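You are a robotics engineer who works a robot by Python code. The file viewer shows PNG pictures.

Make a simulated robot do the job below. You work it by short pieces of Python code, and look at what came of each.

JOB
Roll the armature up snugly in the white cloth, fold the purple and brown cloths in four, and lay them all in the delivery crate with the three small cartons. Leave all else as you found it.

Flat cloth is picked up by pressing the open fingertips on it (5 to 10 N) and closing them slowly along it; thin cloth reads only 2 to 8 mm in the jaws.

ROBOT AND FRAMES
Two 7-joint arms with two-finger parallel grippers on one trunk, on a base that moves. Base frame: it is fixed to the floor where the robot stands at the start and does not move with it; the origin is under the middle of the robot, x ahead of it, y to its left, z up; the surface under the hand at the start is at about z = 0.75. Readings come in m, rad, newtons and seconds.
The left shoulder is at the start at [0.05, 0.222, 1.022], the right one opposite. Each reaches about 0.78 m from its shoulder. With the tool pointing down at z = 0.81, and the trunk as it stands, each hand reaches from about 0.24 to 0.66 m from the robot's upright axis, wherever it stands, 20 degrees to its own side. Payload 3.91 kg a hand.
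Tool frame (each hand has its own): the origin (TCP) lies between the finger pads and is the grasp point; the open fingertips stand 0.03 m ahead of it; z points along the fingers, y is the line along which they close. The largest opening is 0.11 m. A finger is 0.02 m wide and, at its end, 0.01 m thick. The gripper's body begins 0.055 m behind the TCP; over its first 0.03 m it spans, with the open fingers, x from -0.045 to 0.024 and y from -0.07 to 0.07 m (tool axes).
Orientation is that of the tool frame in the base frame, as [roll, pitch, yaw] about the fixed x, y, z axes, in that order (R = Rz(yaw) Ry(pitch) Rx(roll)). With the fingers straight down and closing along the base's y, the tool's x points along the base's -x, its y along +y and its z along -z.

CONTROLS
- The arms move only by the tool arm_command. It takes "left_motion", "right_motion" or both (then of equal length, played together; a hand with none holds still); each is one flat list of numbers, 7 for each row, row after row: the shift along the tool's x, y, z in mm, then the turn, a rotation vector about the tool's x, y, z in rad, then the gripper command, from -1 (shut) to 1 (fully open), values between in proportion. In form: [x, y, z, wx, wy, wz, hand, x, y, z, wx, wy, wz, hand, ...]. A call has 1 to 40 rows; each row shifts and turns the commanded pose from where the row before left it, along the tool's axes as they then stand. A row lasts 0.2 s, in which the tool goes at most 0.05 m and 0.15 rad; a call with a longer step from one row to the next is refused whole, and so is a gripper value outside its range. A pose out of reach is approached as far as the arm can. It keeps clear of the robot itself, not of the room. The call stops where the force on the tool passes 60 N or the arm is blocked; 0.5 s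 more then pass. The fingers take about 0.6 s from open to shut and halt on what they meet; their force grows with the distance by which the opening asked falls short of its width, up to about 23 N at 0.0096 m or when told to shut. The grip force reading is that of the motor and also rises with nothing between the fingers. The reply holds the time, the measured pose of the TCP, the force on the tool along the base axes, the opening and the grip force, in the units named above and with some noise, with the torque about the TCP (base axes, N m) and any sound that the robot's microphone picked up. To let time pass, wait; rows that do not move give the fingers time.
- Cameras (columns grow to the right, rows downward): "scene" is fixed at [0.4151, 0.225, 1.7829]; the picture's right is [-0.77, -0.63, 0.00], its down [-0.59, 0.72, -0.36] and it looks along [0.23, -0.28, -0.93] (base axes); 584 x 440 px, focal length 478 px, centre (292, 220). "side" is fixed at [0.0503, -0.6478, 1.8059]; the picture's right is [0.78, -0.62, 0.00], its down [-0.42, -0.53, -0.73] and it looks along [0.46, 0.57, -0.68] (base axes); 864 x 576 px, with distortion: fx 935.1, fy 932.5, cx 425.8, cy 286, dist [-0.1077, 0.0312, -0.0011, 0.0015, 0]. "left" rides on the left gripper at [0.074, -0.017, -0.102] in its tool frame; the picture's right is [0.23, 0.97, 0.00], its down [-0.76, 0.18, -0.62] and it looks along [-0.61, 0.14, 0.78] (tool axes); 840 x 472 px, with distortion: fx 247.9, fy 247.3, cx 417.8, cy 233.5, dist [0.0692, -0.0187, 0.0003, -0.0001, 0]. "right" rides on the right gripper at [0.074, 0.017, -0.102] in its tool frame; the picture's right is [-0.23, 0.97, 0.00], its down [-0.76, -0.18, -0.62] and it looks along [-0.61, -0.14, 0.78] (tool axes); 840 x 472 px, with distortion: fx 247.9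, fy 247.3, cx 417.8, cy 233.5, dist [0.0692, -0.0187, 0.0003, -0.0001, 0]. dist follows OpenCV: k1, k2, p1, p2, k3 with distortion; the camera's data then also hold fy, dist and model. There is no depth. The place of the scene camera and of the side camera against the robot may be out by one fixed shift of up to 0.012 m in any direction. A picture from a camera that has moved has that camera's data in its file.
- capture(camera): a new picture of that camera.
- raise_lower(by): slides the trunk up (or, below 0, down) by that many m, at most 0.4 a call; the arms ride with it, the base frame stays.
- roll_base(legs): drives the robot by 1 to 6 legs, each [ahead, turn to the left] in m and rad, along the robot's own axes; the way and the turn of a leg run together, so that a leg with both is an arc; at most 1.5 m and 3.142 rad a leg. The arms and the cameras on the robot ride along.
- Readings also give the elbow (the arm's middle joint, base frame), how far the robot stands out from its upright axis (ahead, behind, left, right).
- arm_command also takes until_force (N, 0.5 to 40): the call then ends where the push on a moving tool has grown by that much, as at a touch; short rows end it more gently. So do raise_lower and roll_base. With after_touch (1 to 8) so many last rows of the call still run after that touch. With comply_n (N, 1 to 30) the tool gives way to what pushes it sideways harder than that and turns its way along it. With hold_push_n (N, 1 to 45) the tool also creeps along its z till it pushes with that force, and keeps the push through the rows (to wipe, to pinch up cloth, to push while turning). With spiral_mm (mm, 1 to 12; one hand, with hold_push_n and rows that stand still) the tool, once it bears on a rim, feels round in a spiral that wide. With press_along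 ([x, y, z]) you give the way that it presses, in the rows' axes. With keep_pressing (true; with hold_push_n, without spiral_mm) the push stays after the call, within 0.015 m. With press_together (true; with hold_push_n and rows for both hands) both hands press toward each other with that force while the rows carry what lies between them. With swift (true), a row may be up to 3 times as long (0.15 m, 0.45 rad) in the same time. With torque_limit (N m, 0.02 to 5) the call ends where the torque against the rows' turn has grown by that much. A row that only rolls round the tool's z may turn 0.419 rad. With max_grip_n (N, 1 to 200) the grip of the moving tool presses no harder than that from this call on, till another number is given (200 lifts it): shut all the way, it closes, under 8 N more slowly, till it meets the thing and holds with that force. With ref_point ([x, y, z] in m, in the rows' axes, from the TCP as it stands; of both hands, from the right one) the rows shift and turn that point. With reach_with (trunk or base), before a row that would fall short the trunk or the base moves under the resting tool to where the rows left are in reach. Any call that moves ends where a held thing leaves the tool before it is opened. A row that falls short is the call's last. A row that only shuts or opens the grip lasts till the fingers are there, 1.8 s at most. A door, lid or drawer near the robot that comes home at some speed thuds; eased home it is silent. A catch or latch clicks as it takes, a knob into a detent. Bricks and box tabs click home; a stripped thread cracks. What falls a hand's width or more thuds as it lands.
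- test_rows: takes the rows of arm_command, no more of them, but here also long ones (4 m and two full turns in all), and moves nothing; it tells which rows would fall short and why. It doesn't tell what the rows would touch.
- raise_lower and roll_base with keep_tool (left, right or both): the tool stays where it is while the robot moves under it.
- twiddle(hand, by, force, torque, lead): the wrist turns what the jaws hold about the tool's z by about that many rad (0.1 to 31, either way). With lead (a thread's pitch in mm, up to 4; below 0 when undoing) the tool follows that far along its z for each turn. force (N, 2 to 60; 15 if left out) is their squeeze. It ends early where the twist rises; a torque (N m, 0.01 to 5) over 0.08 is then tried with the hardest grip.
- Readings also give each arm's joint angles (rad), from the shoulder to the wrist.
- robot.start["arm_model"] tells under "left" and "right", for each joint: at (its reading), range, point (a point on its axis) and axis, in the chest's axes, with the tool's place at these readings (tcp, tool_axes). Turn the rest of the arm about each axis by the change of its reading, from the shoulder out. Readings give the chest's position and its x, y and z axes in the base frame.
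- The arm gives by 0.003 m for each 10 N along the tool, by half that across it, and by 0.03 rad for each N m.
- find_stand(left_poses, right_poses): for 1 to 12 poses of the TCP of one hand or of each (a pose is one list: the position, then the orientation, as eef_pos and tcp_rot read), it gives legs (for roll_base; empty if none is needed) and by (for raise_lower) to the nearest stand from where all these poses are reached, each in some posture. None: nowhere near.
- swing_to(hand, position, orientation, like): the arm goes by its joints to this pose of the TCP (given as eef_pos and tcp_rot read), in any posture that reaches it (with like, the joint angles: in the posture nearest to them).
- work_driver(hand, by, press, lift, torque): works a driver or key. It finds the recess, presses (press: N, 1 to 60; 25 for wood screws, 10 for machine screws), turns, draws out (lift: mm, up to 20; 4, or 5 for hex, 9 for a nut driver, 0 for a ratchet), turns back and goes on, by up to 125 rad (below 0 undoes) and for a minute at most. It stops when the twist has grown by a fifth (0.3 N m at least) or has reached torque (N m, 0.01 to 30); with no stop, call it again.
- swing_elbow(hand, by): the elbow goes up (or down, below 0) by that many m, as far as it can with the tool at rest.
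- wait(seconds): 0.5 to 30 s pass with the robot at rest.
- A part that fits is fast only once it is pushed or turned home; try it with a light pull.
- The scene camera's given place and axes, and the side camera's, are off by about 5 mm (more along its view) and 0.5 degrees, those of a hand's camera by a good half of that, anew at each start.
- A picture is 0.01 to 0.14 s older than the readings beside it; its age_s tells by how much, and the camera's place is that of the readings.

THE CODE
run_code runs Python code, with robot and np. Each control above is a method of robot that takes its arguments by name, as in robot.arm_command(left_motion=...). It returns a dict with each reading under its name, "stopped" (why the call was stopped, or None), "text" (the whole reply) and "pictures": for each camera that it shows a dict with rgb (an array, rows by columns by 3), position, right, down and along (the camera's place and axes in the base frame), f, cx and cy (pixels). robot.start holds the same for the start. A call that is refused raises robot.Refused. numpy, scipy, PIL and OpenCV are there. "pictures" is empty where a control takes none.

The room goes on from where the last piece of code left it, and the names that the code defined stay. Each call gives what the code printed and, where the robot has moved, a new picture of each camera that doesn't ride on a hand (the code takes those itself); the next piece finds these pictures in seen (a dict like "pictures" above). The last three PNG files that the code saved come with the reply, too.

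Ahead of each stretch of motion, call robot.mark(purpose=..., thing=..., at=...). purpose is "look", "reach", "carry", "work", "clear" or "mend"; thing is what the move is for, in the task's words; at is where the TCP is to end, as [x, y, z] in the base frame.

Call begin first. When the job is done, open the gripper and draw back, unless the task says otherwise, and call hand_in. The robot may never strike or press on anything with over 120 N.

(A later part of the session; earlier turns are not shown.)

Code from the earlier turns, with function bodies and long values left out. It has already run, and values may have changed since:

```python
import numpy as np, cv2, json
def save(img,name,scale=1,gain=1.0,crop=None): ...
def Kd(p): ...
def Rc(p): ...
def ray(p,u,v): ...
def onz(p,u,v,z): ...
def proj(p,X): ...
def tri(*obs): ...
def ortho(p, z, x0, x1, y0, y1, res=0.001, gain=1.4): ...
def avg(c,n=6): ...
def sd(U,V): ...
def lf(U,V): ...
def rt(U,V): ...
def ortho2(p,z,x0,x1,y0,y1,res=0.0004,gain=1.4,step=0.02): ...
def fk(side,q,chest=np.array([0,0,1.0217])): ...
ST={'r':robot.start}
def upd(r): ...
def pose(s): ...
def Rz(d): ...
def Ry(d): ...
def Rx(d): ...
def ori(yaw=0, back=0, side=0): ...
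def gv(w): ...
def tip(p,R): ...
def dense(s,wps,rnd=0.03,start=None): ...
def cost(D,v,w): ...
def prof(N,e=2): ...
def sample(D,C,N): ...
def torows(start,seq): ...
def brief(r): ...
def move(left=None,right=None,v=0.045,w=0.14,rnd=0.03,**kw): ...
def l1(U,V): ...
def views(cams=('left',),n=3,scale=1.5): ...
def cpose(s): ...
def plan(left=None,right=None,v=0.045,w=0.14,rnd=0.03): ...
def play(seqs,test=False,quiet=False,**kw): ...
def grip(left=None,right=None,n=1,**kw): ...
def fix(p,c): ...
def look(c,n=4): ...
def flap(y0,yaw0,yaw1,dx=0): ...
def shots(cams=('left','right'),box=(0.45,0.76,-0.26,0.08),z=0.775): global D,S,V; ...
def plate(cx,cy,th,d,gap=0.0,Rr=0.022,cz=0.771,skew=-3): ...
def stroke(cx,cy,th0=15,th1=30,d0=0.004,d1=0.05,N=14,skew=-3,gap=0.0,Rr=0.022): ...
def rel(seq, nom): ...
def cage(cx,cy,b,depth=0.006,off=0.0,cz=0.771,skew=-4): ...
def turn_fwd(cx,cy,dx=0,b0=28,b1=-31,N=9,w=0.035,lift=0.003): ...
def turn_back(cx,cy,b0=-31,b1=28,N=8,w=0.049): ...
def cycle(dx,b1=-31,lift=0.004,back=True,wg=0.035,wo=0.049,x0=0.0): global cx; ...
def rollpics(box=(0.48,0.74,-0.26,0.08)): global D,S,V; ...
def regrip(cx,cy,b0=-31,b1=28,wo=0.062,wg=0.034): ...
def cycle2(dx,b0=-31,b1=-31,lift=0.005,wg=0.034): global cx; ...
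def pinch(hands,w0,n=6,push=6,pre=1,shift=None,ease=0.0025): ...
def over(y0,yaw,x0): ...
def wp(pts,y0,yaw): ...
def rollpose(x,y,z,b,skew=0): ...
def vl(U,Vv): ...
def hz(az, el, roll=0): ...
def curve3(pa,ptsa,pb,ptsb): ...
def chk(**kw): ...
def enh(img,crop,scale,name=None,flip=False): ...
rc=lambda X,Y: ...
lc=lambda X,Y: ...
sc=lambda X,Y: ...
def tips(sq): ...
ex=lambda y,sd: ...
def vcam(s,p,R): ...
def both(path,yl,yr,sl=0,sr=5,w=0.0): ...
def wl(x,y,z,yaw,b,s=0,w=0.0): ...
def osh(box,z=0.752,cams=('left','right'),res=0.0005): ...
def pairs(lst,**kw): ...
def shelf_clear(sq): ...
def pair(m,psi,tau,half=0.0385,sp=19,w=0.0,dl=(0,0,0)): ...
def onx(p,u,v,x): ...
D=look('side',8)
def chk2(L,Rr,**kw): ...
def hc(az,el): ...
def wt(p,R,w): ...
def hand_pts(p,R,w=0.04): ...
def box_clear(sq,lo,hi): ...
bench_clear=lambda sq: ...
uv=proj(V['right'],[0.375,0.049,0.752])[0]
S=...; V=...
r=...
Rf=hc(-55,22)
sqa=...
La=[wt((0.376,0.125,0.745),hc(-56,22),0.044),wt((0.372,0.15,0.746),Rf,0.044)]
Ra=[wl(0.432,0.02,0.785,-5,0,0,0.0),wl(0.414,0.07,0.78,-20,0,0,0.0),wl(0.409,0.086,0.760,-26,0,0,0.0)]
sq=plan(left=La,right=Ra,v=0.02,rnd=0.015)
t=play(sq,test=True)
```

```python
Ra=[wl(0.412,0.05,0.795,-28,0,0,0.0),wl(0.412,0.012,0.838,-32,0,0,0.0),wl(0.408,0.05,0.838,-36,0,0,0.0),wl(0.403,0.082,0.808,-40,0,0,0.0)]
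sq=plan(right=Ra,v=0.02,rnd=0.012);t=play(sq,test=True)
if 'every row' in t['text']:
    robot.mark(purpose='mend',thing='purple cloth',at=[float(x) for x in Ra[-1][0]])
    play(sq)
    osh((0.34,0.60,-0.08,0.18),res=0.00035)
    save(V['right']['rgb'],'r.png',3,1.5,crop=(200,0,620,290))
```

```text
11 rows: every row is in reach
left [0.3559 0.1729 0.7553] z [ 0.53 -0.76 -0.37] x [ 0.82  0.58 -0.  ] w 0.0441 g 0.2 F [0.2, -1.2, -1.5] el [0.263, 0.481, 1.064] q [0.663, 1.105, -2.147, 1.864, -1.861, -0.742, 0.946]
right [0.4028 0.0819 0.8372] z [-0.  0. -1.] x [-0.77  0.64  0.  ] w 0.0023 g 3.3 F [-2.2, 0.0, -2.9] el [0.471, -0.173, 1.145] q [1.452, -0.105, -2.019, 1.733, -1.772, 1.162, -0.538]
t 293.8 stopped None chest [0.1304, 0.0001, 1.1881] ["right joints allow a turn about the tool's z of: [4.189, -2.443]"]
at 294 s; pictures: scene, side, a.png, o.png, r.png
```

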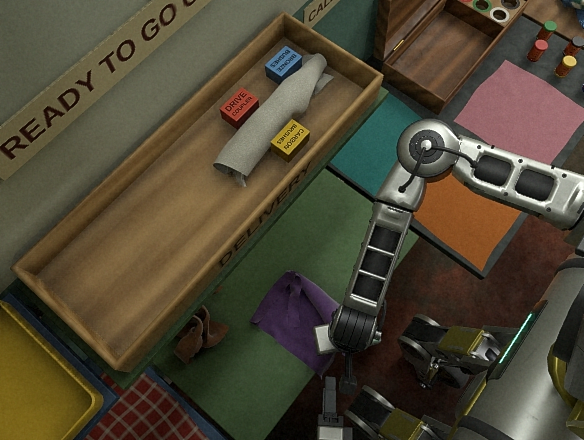

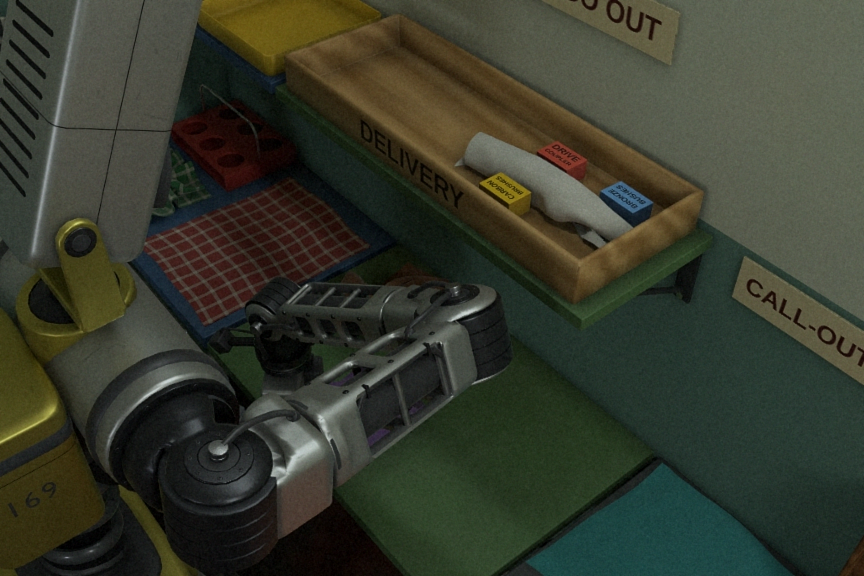

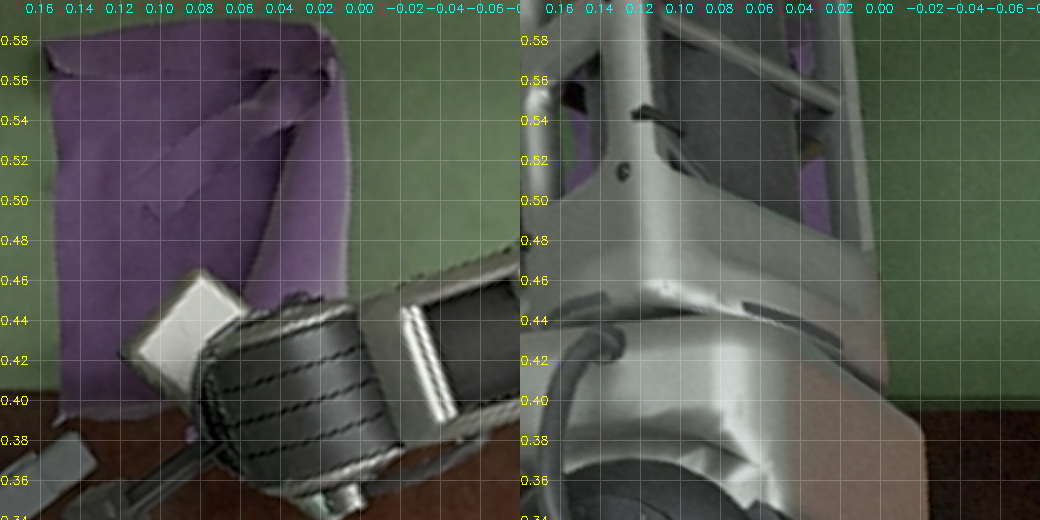

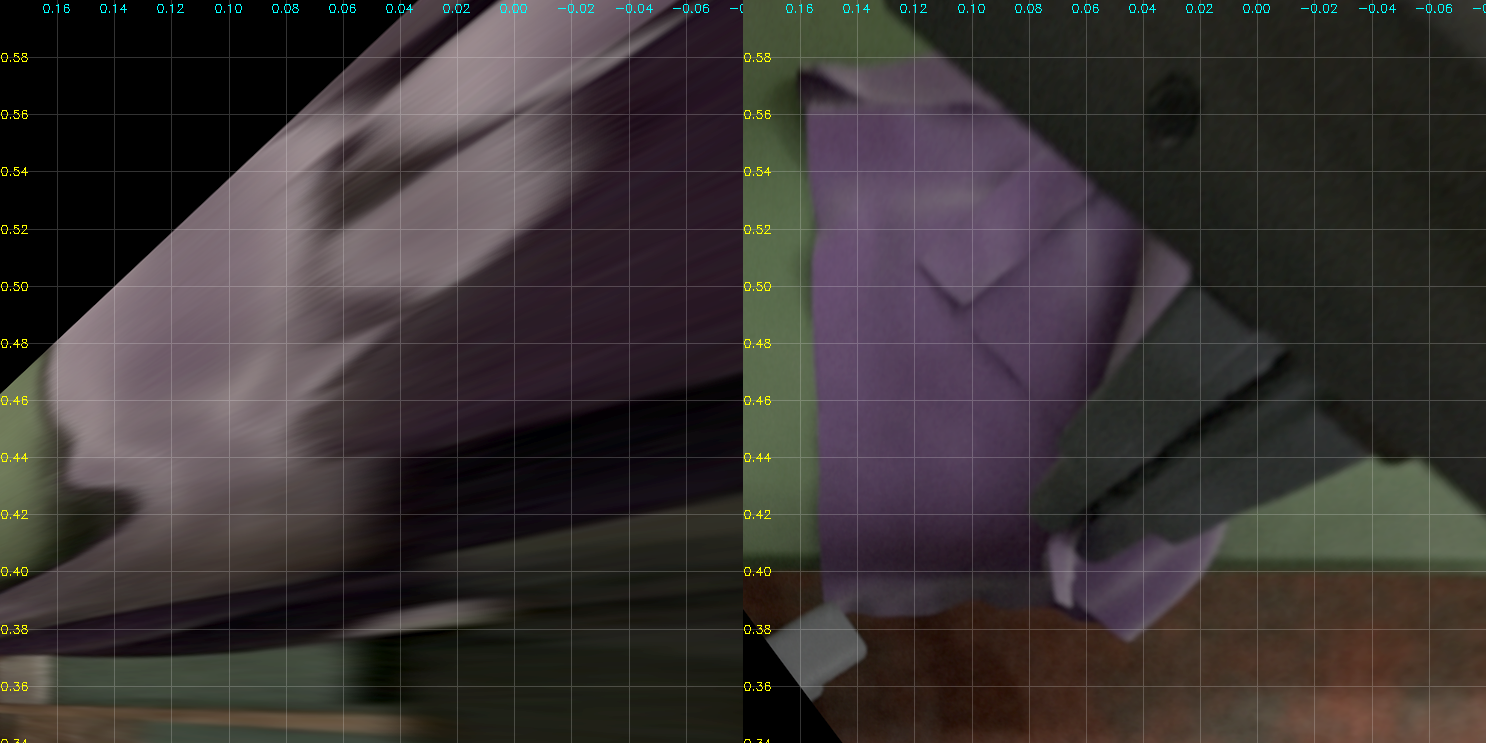

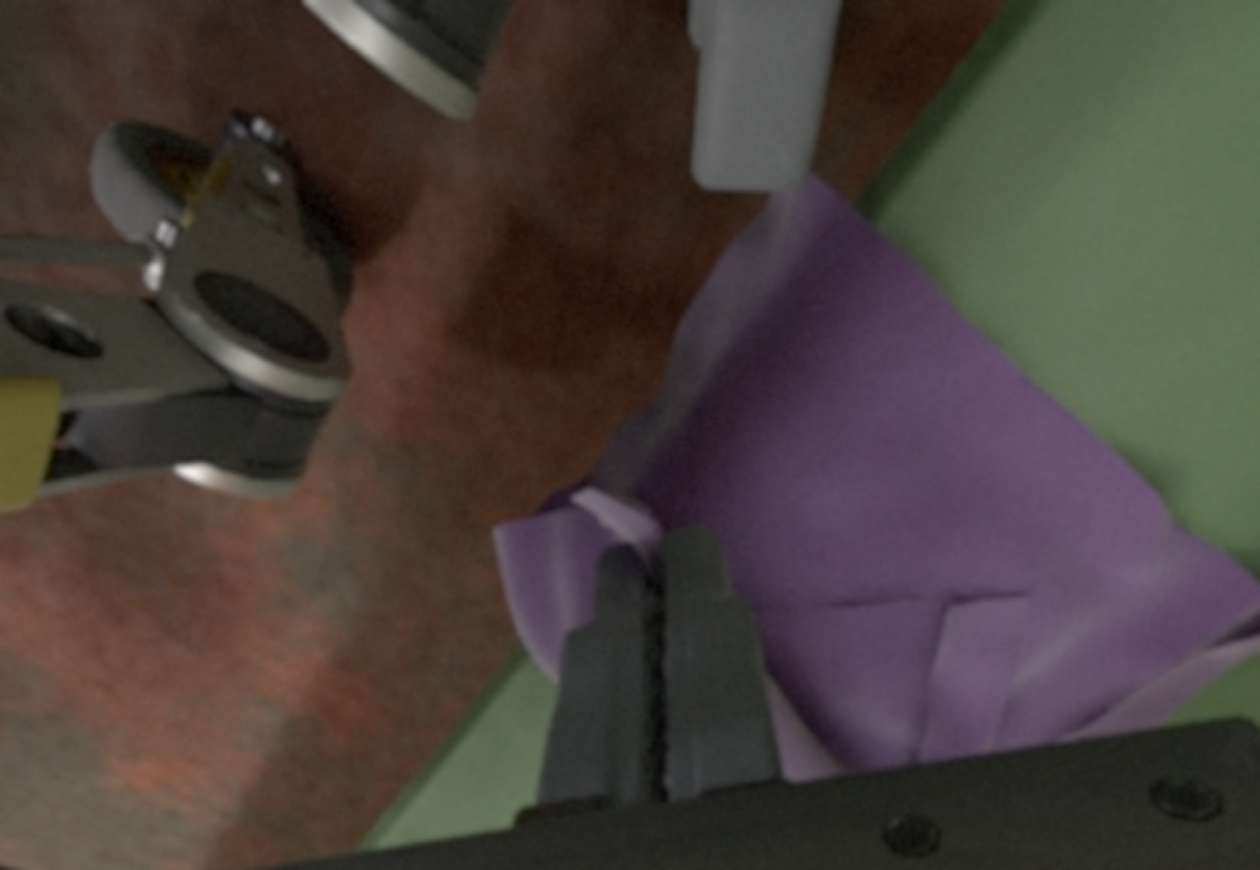

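```python
lv=V['left'];a=np.rot90(lv['rgb'][0:300,300:620],1).copy()
save(a,'l.png',4,1.7)
save(S['rgb'],'s.png',7,1.6,crop=(235,255,385,400))
print(proj(lv,[[0.402,0.15,0.75],[0.402,0.05,0.75],[0.402,0.15,0.72]]))
```

```text
[[445.99922951 150.42882315]
 [451.27288619 185.62113074]
 [400.94854639 133.24512345]]
at 294 s; pictures: l.png, s.png
```

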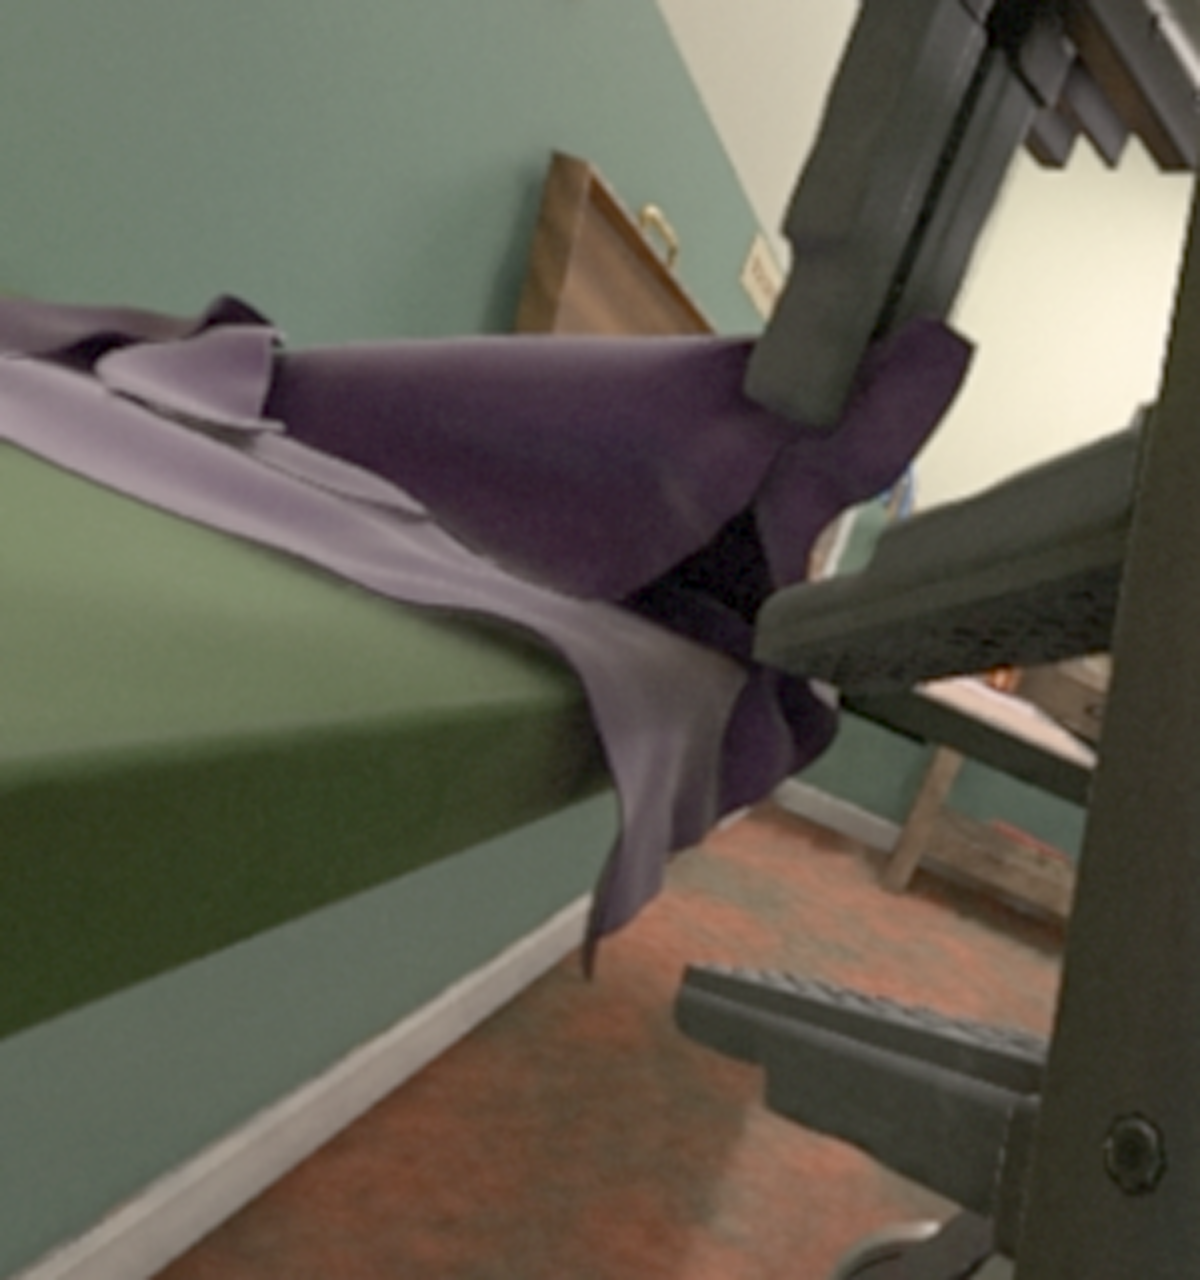

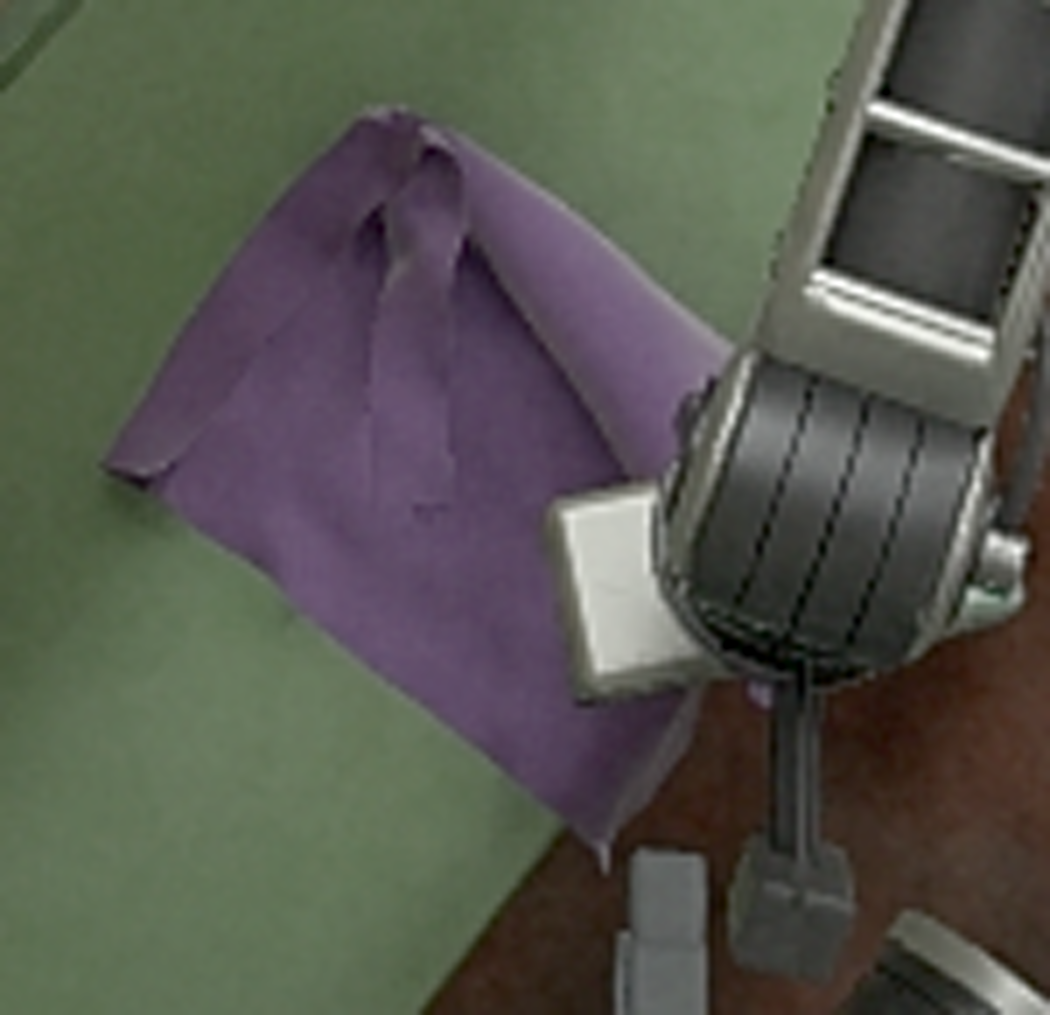

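```python
Ra=[wl(0.425,0.02,0.86,-30,0,0,0.0),wl(0.465,-0.05,0.875,-15,8,0,0.0)]
sq=plan(right=Ra,v=0.022,rnd=0.02);t=play(sq,test=True);print(shelf_clear(sq))
def lview():
    save(np.rot90(V['left']['rgb'][0:300,280:620],1).copy(),'l.png',3,1.7)
if 'every row' in t['text']:
    robot.mark(purpose='mend',thing='purple cloth',at=[float(x) for x in Ra[-1][0]])
    play(sq)
    V=views(('left','right'),3);S=look('scene');lview()
    save(S['rgb'],'s.png',6,1.6,crop=(235,235,415,410));save(V['right']['rgb'],'r.png',2.5,1.5,crop=(300,0,840,300))
```

```text
10 rows: every row is in reach
{'right': np.float64(0.09)}
left [0.3559 0.1728 0.7554] z [ 0.53 -0.76 -0.37] x [ 0.82  0.58 -0.  ] w 0.0441 g 0.1 F [0.3, -1.2, -1.5] el [0.263, 0.481, 1.064] q [0.663, 1.105, -2.147, 1.864, -1.861, -0.742, 0.948]
right [ 0.4601 -0.0516  0.9035] z [ 0.14  0.   -0.99] x [-0.96  0.26 -0.13] w 0.0023 g 3.2 F [-2.2, -0.5, -2.1] el [0.464, -0.31, 1.219] q [1.712, 0.358, -2.068, 2.124, -1.845, 1.148, -1.051]
t 296.3 stopped None chest [0.1304, -0.0001, 1.1881] ["right joints allow a turn about the tool's z of: [4.538, -1.92]"]
at 297 s; pictures: scene, side, l.png, s.png, r.png
```

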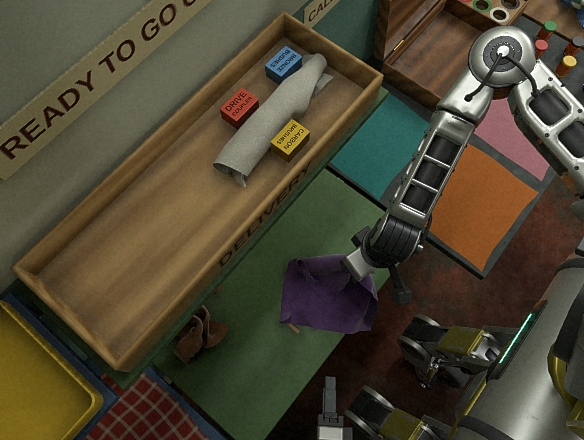

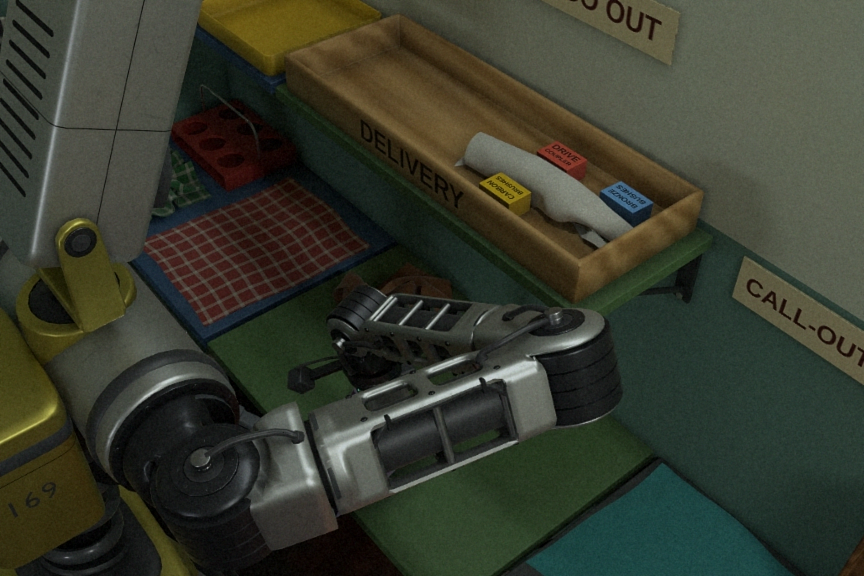

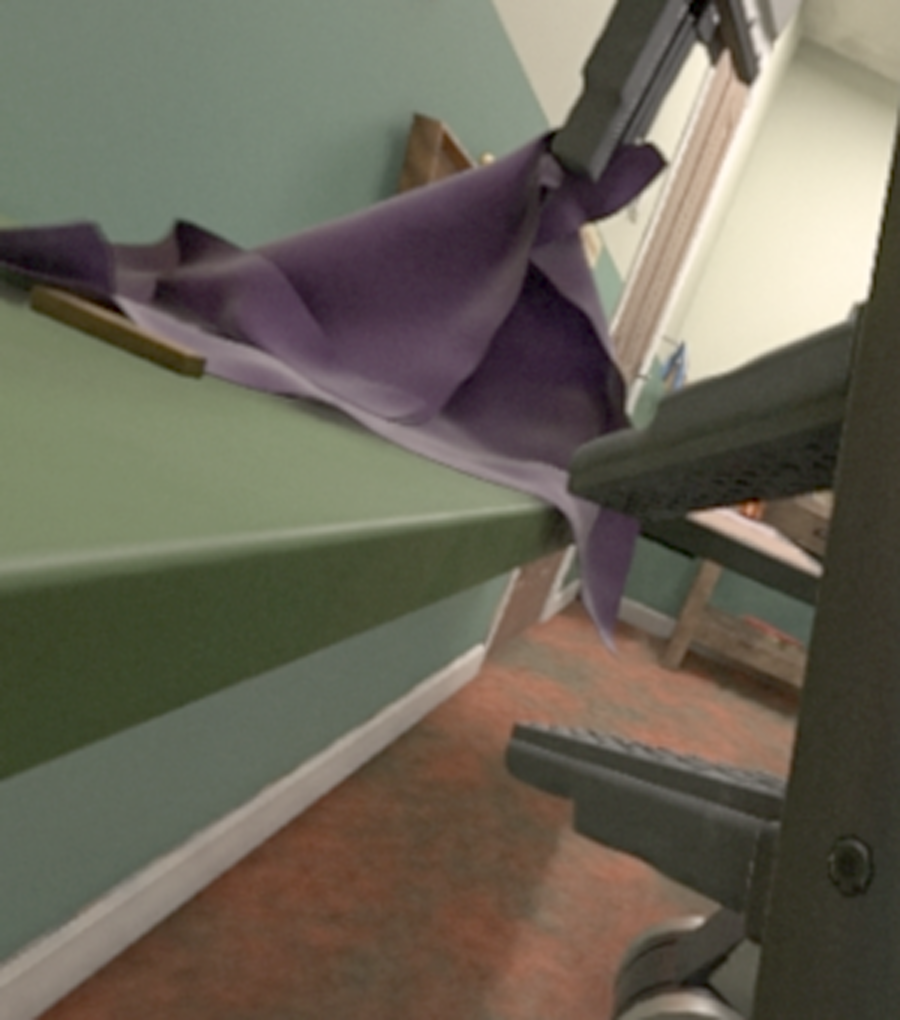

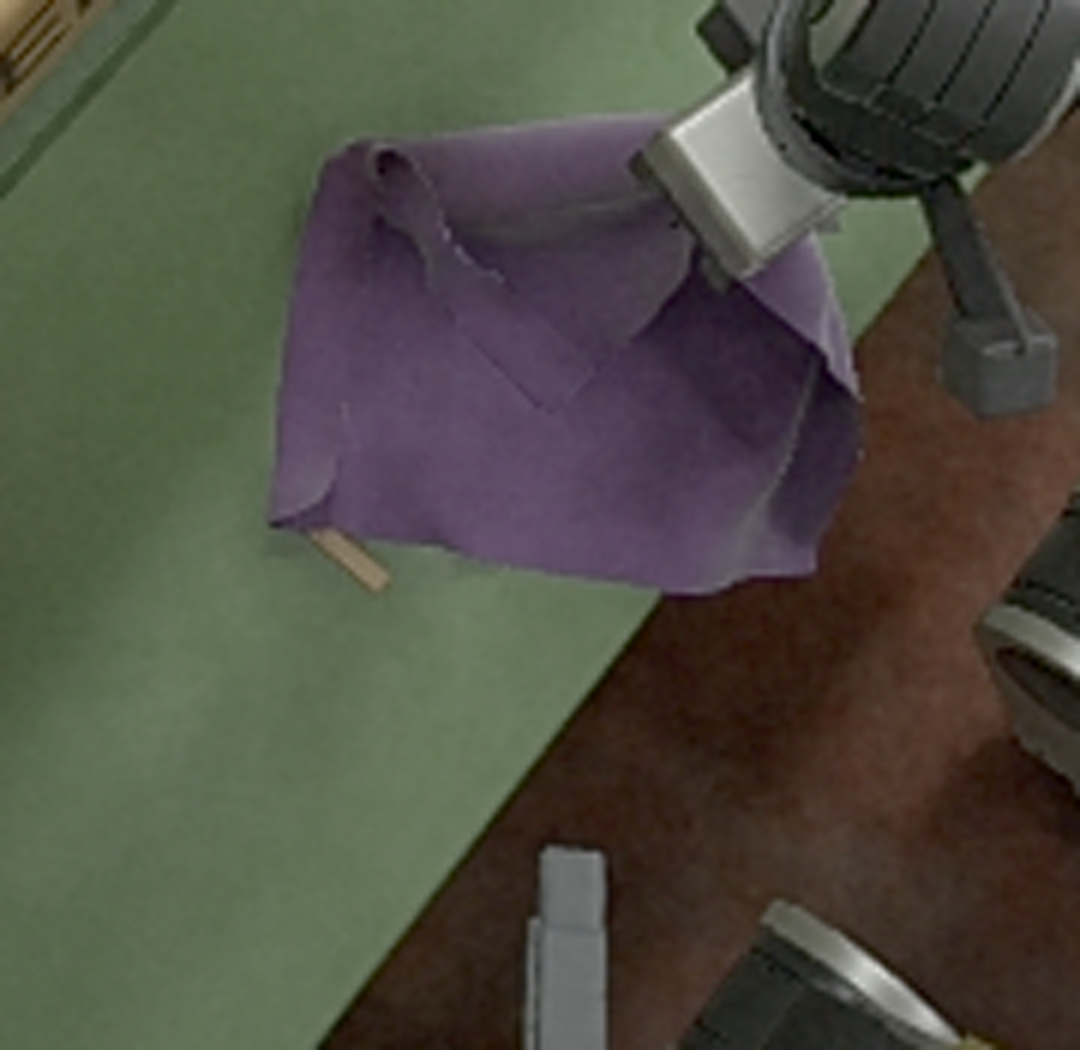

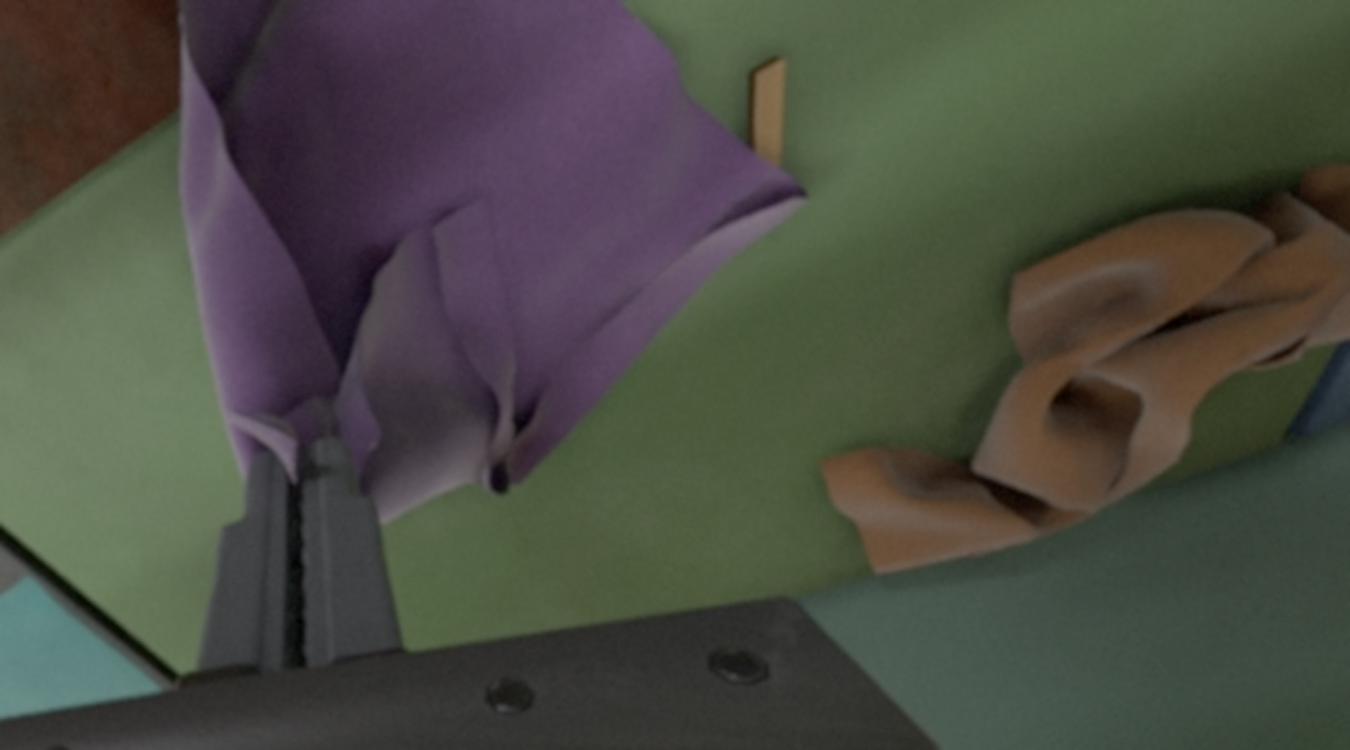

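```python
osh((0.36,0.80,-0.24,0.34),z=0.752,res=0.0007)
save(np.hstack([cv2.resize(S['rgb'][150:440,200:584],None,fx=2,fy=2,interpolation=cv2.INTER_CUBIC),cv2.resize(D['rgb'][140:430,200:584],None,fx=2,fy=2,interpolation=cv2.INTER_CUBIC)]),'a.png',1,1.2)
brief(ST['r'])
```

```text
left [0.3559 0.1728 0.7554] z [ 0.53 -0.76 -0.37] x [ 0.82  0.58 -0.  ] w 0.0441 g 0.1 F [0.3, -1.2, -1.5] el [0.263, 0.481, 1.064] q [0.663, 1.105, -2.147, 1.864, -1.861, -0.742, 0.948]
right [ 0.4601 -0.0516  0.9035] z [ 0.14  0.   -0.99] x [-0.96  0.26 -0.13] w 0.0023 g 3.2 F [-2.2, -0.5, -2.1] el [0.464, -0.31, 1.219] q [1.712, 0.358, -2.068, 2.124, -1.845, 1.148, -1.051]
t 296.3 stopped None chest [0.1304, -0.0001, 1.1881] ["right joints allow a turn about the tool's z of: [4.538, -1.92]"]
at 297 s; pictures: l.png, o.png, a.png
```

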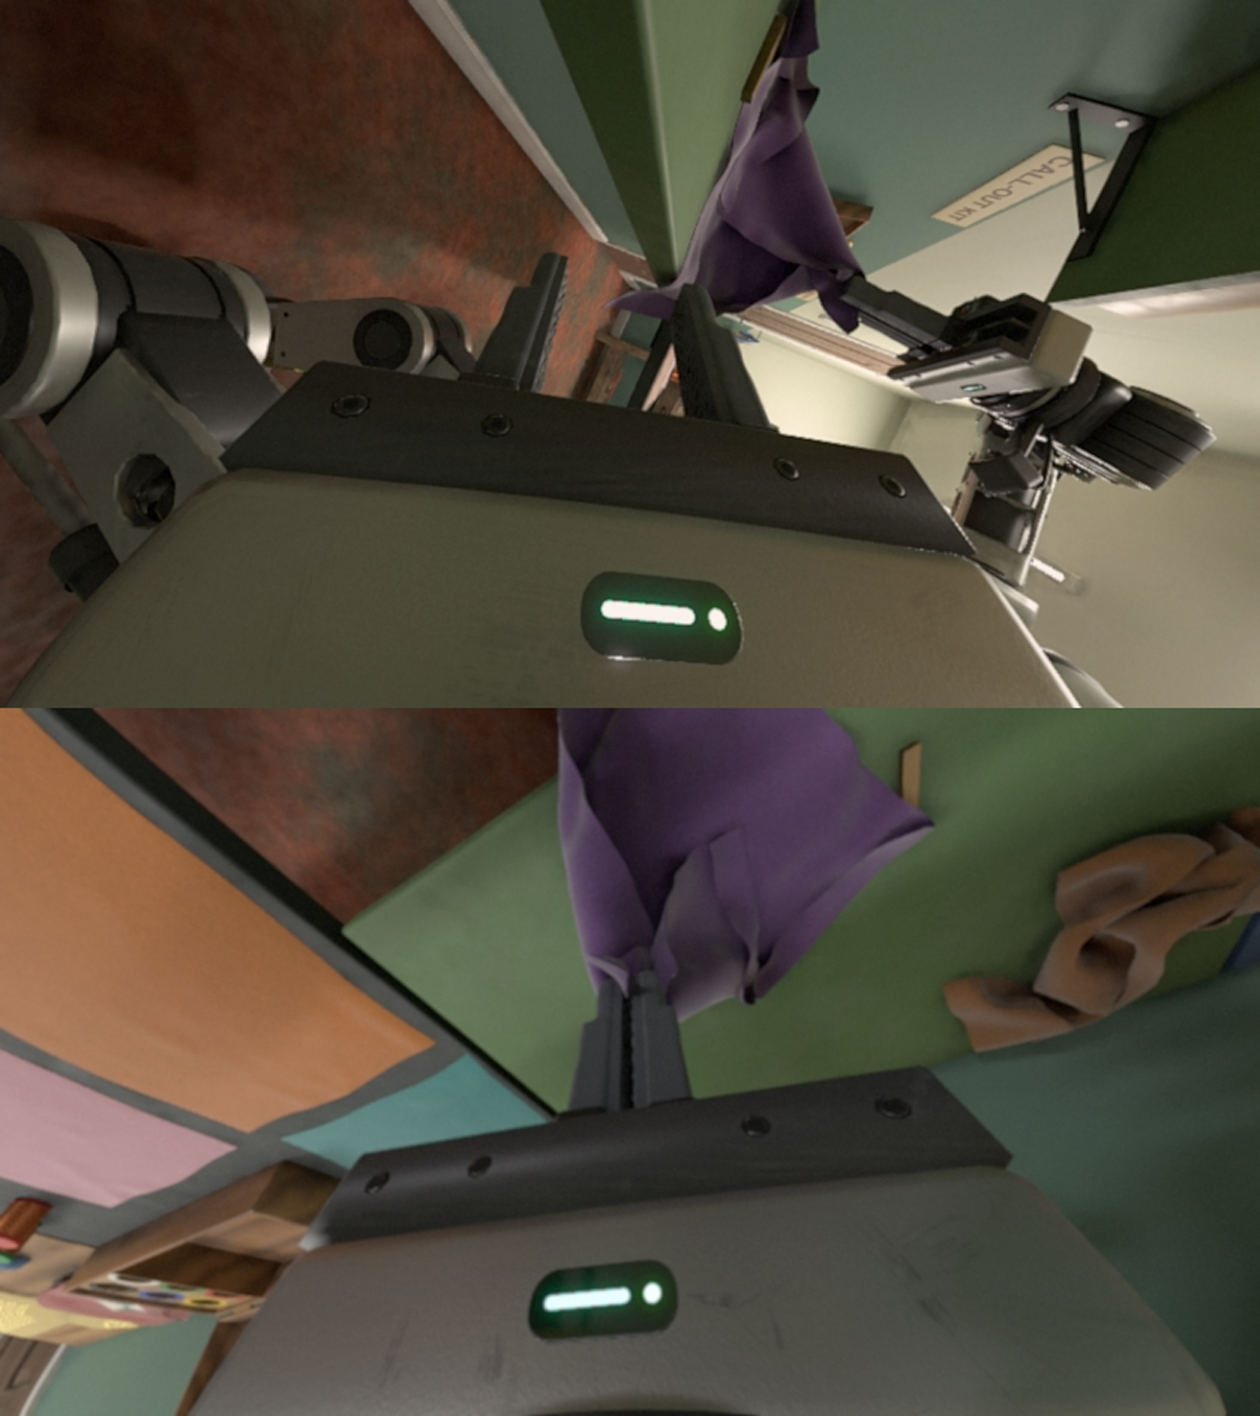

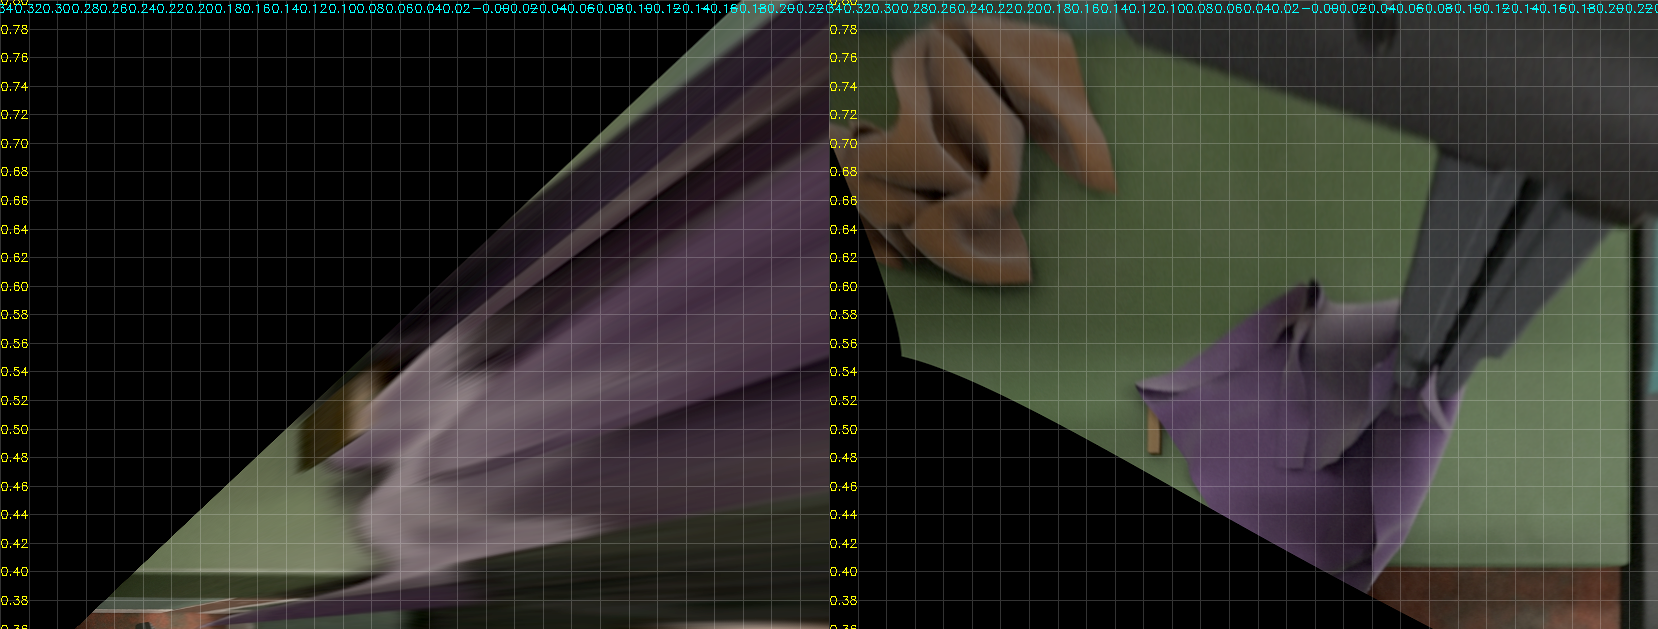

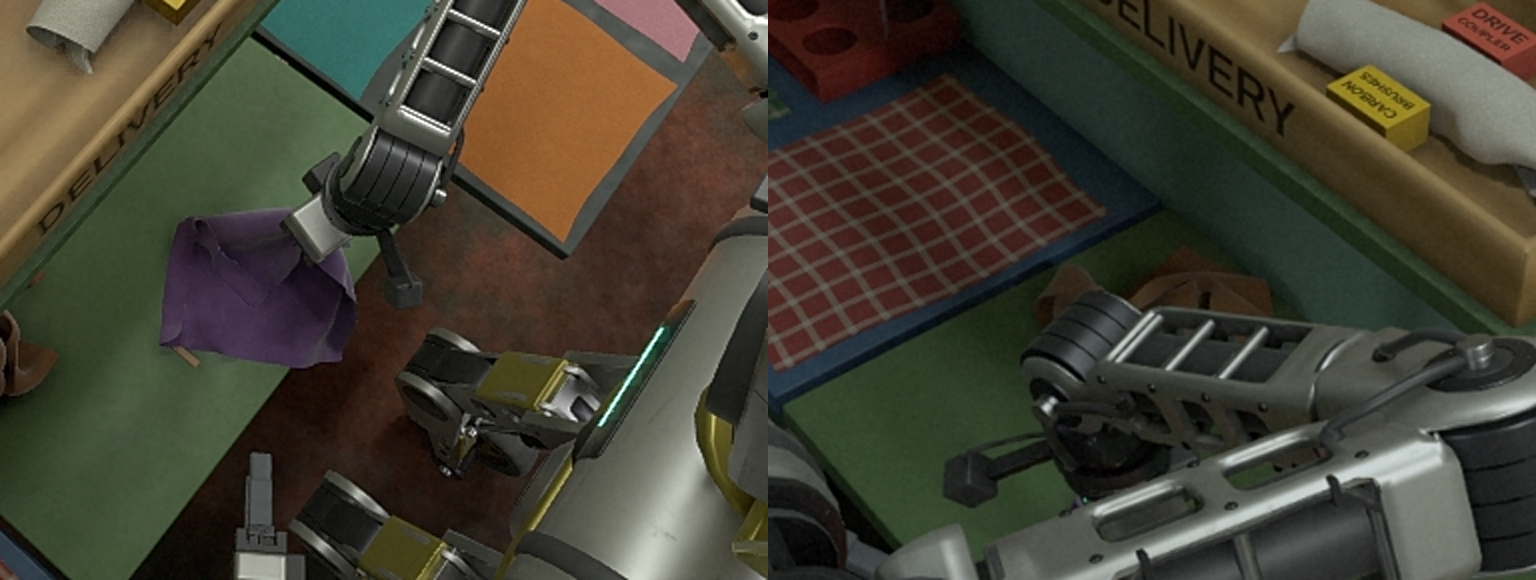

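```python
lview()
enh(S['rgb'],(260,230,410,350),8,'a.png')
print(V['left']['position'],V['left']['along'])
```

```text
[0.3574 0.2984 0.7782] [-0.0495 -0.9861 -0.1584]
at 297 s; pictures: l.png, a.png
```

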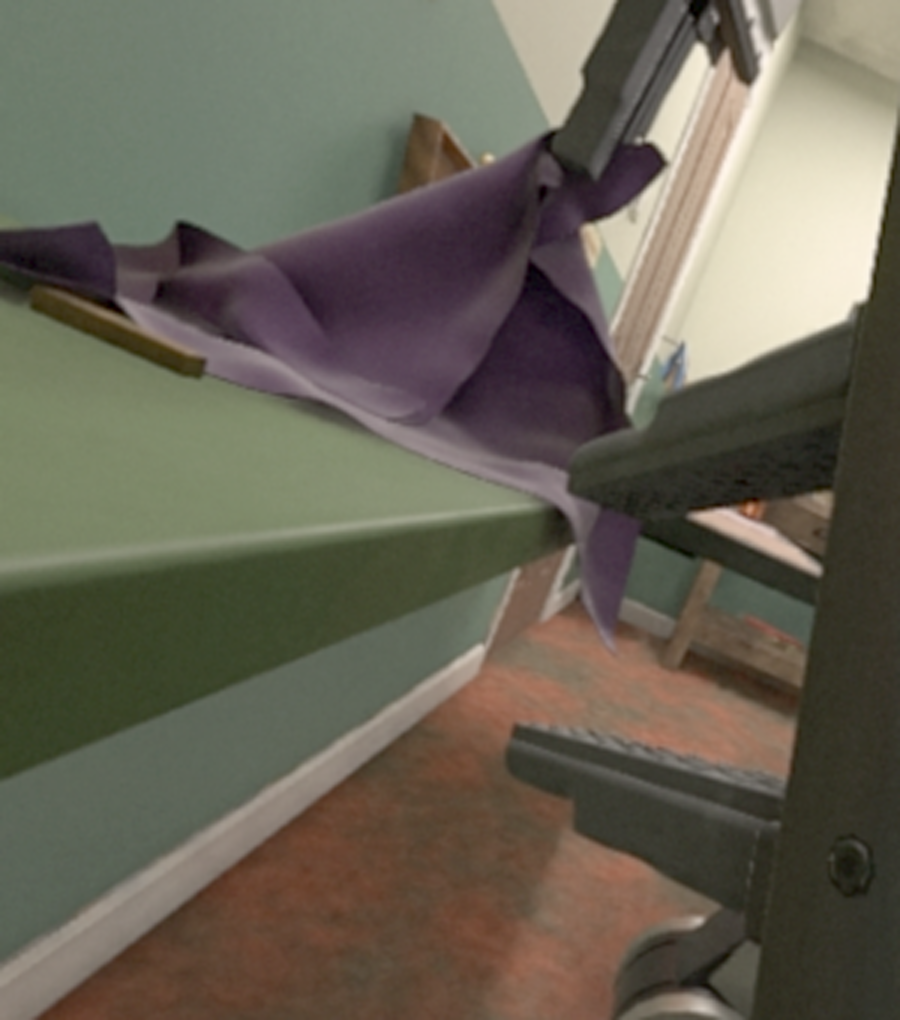

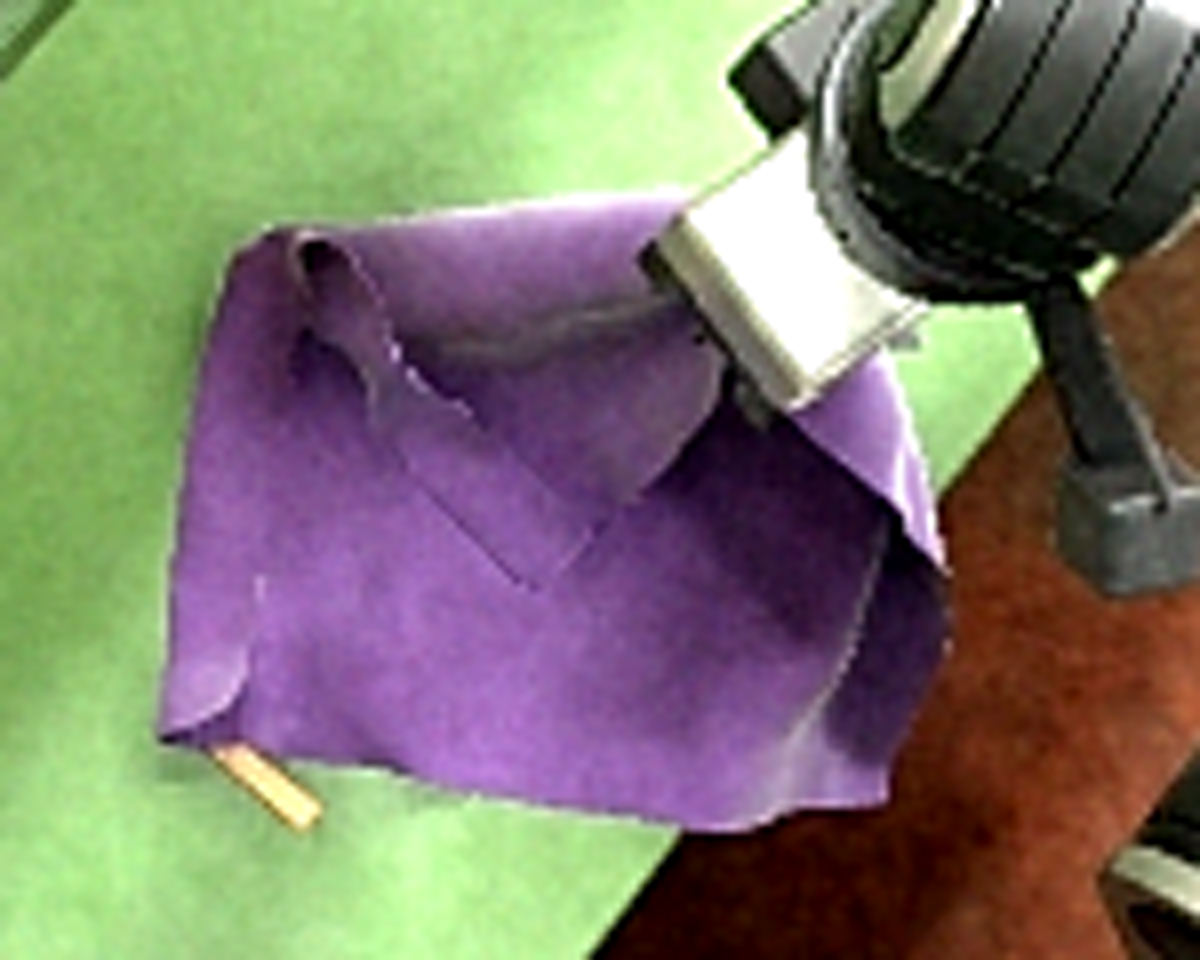

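```python
def lpx(x,y): return (280+339-y/3, x/3)
print(tri((V['left'],*lpx(612,650)),(S,370.75,330.4)))
print('edge pt left hem',onz(S,260+735/8,230+830/8,0.752).round(3),' hem BD',onz(S,260+945/8,230+600/8,0.76).round(3))
print('A',onz(S,260+260/8,230+575/8,0.765).round(3),onz(S,260+160/8,230+740/8,0.76).round(3),'C',onz(S,260+535/8,230+590/8,0.76).round(3))
wp=[wl(0.525,-0.02,0.875,-15,22)]
print(chk(right=wp),shelf_clear(plan(right=wp)))
```

```text
(array([ 0.3664, -0.0022,  0.6973]), [0.0018, 0.0018])
edge pt left hem [0.393 0.04  0.752]  hem BD [ 0.386 -0.043  0.76 ]
A [0.532 0.07  0.765] [0.525 0.12  0.76 ] C [0.473 0.025 0.76 ]
3 rows: every row is in reach {'right': np.float64(0.086)}
at 297 s; pictures: scene, side
```

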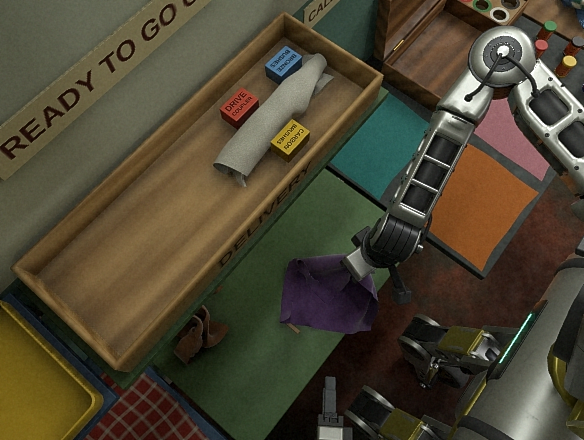

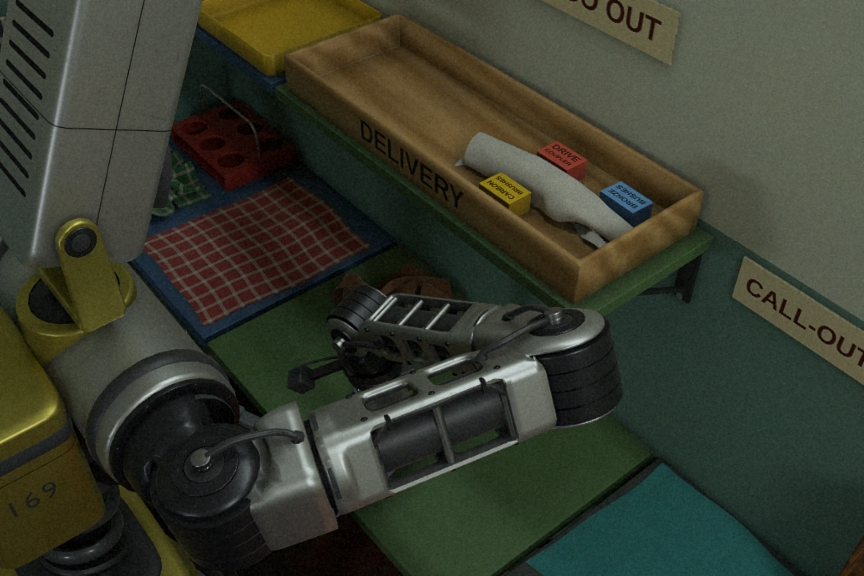

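```python
wp=[wl(0.525,0.02,0.885,-15,22)]
print(chk(right=wp),shelf_clear(plan(right=wp)))
robot.mark(purpose='mend',thing='purple cloth',at=list(wp[-1][0]))
move(right=wp,v=0.022)
shots(box=(0.34,0.66,-0.12,0.2),z=0.752);lview();enh(S['rgb'],(260,230,410,350),8,'a.png')
```

```text
4 rows: every row is in reach {'right': np.float64(0.083)}
left [0.3559 0.1728 0.7554] z [ 0.53 -0.76 -0.37] x [ 0.82  0.58 -0.  ] w 0.0441 g 0.0 F [0.2, -1.2, -1.5] el [0.263, 0.481, 1.064] q [0.663, 1.105, -2.147, 1.864, -1.861, -0.742, 0.948]
right [0.514  0.0188 0.9121] z [ 0.37  0.01 -0.93] x [-0.89  0.27 -0.36] w 0.0023 g 3.7 F [-0.7, -1.5, -1.9] el [0.477, -0.236, 1.221] q [1.712, 0.106, -2.046, 1.916, -1.993, 1.201, -0.923]
t 298.2 stopped None chest [0.1304, 0.0, 1.1882] ["right joints allow a turn about the tool's z of: [4.712, -2.269]"]
at 299 s; pictures: scene, side, l.png, a.png
```

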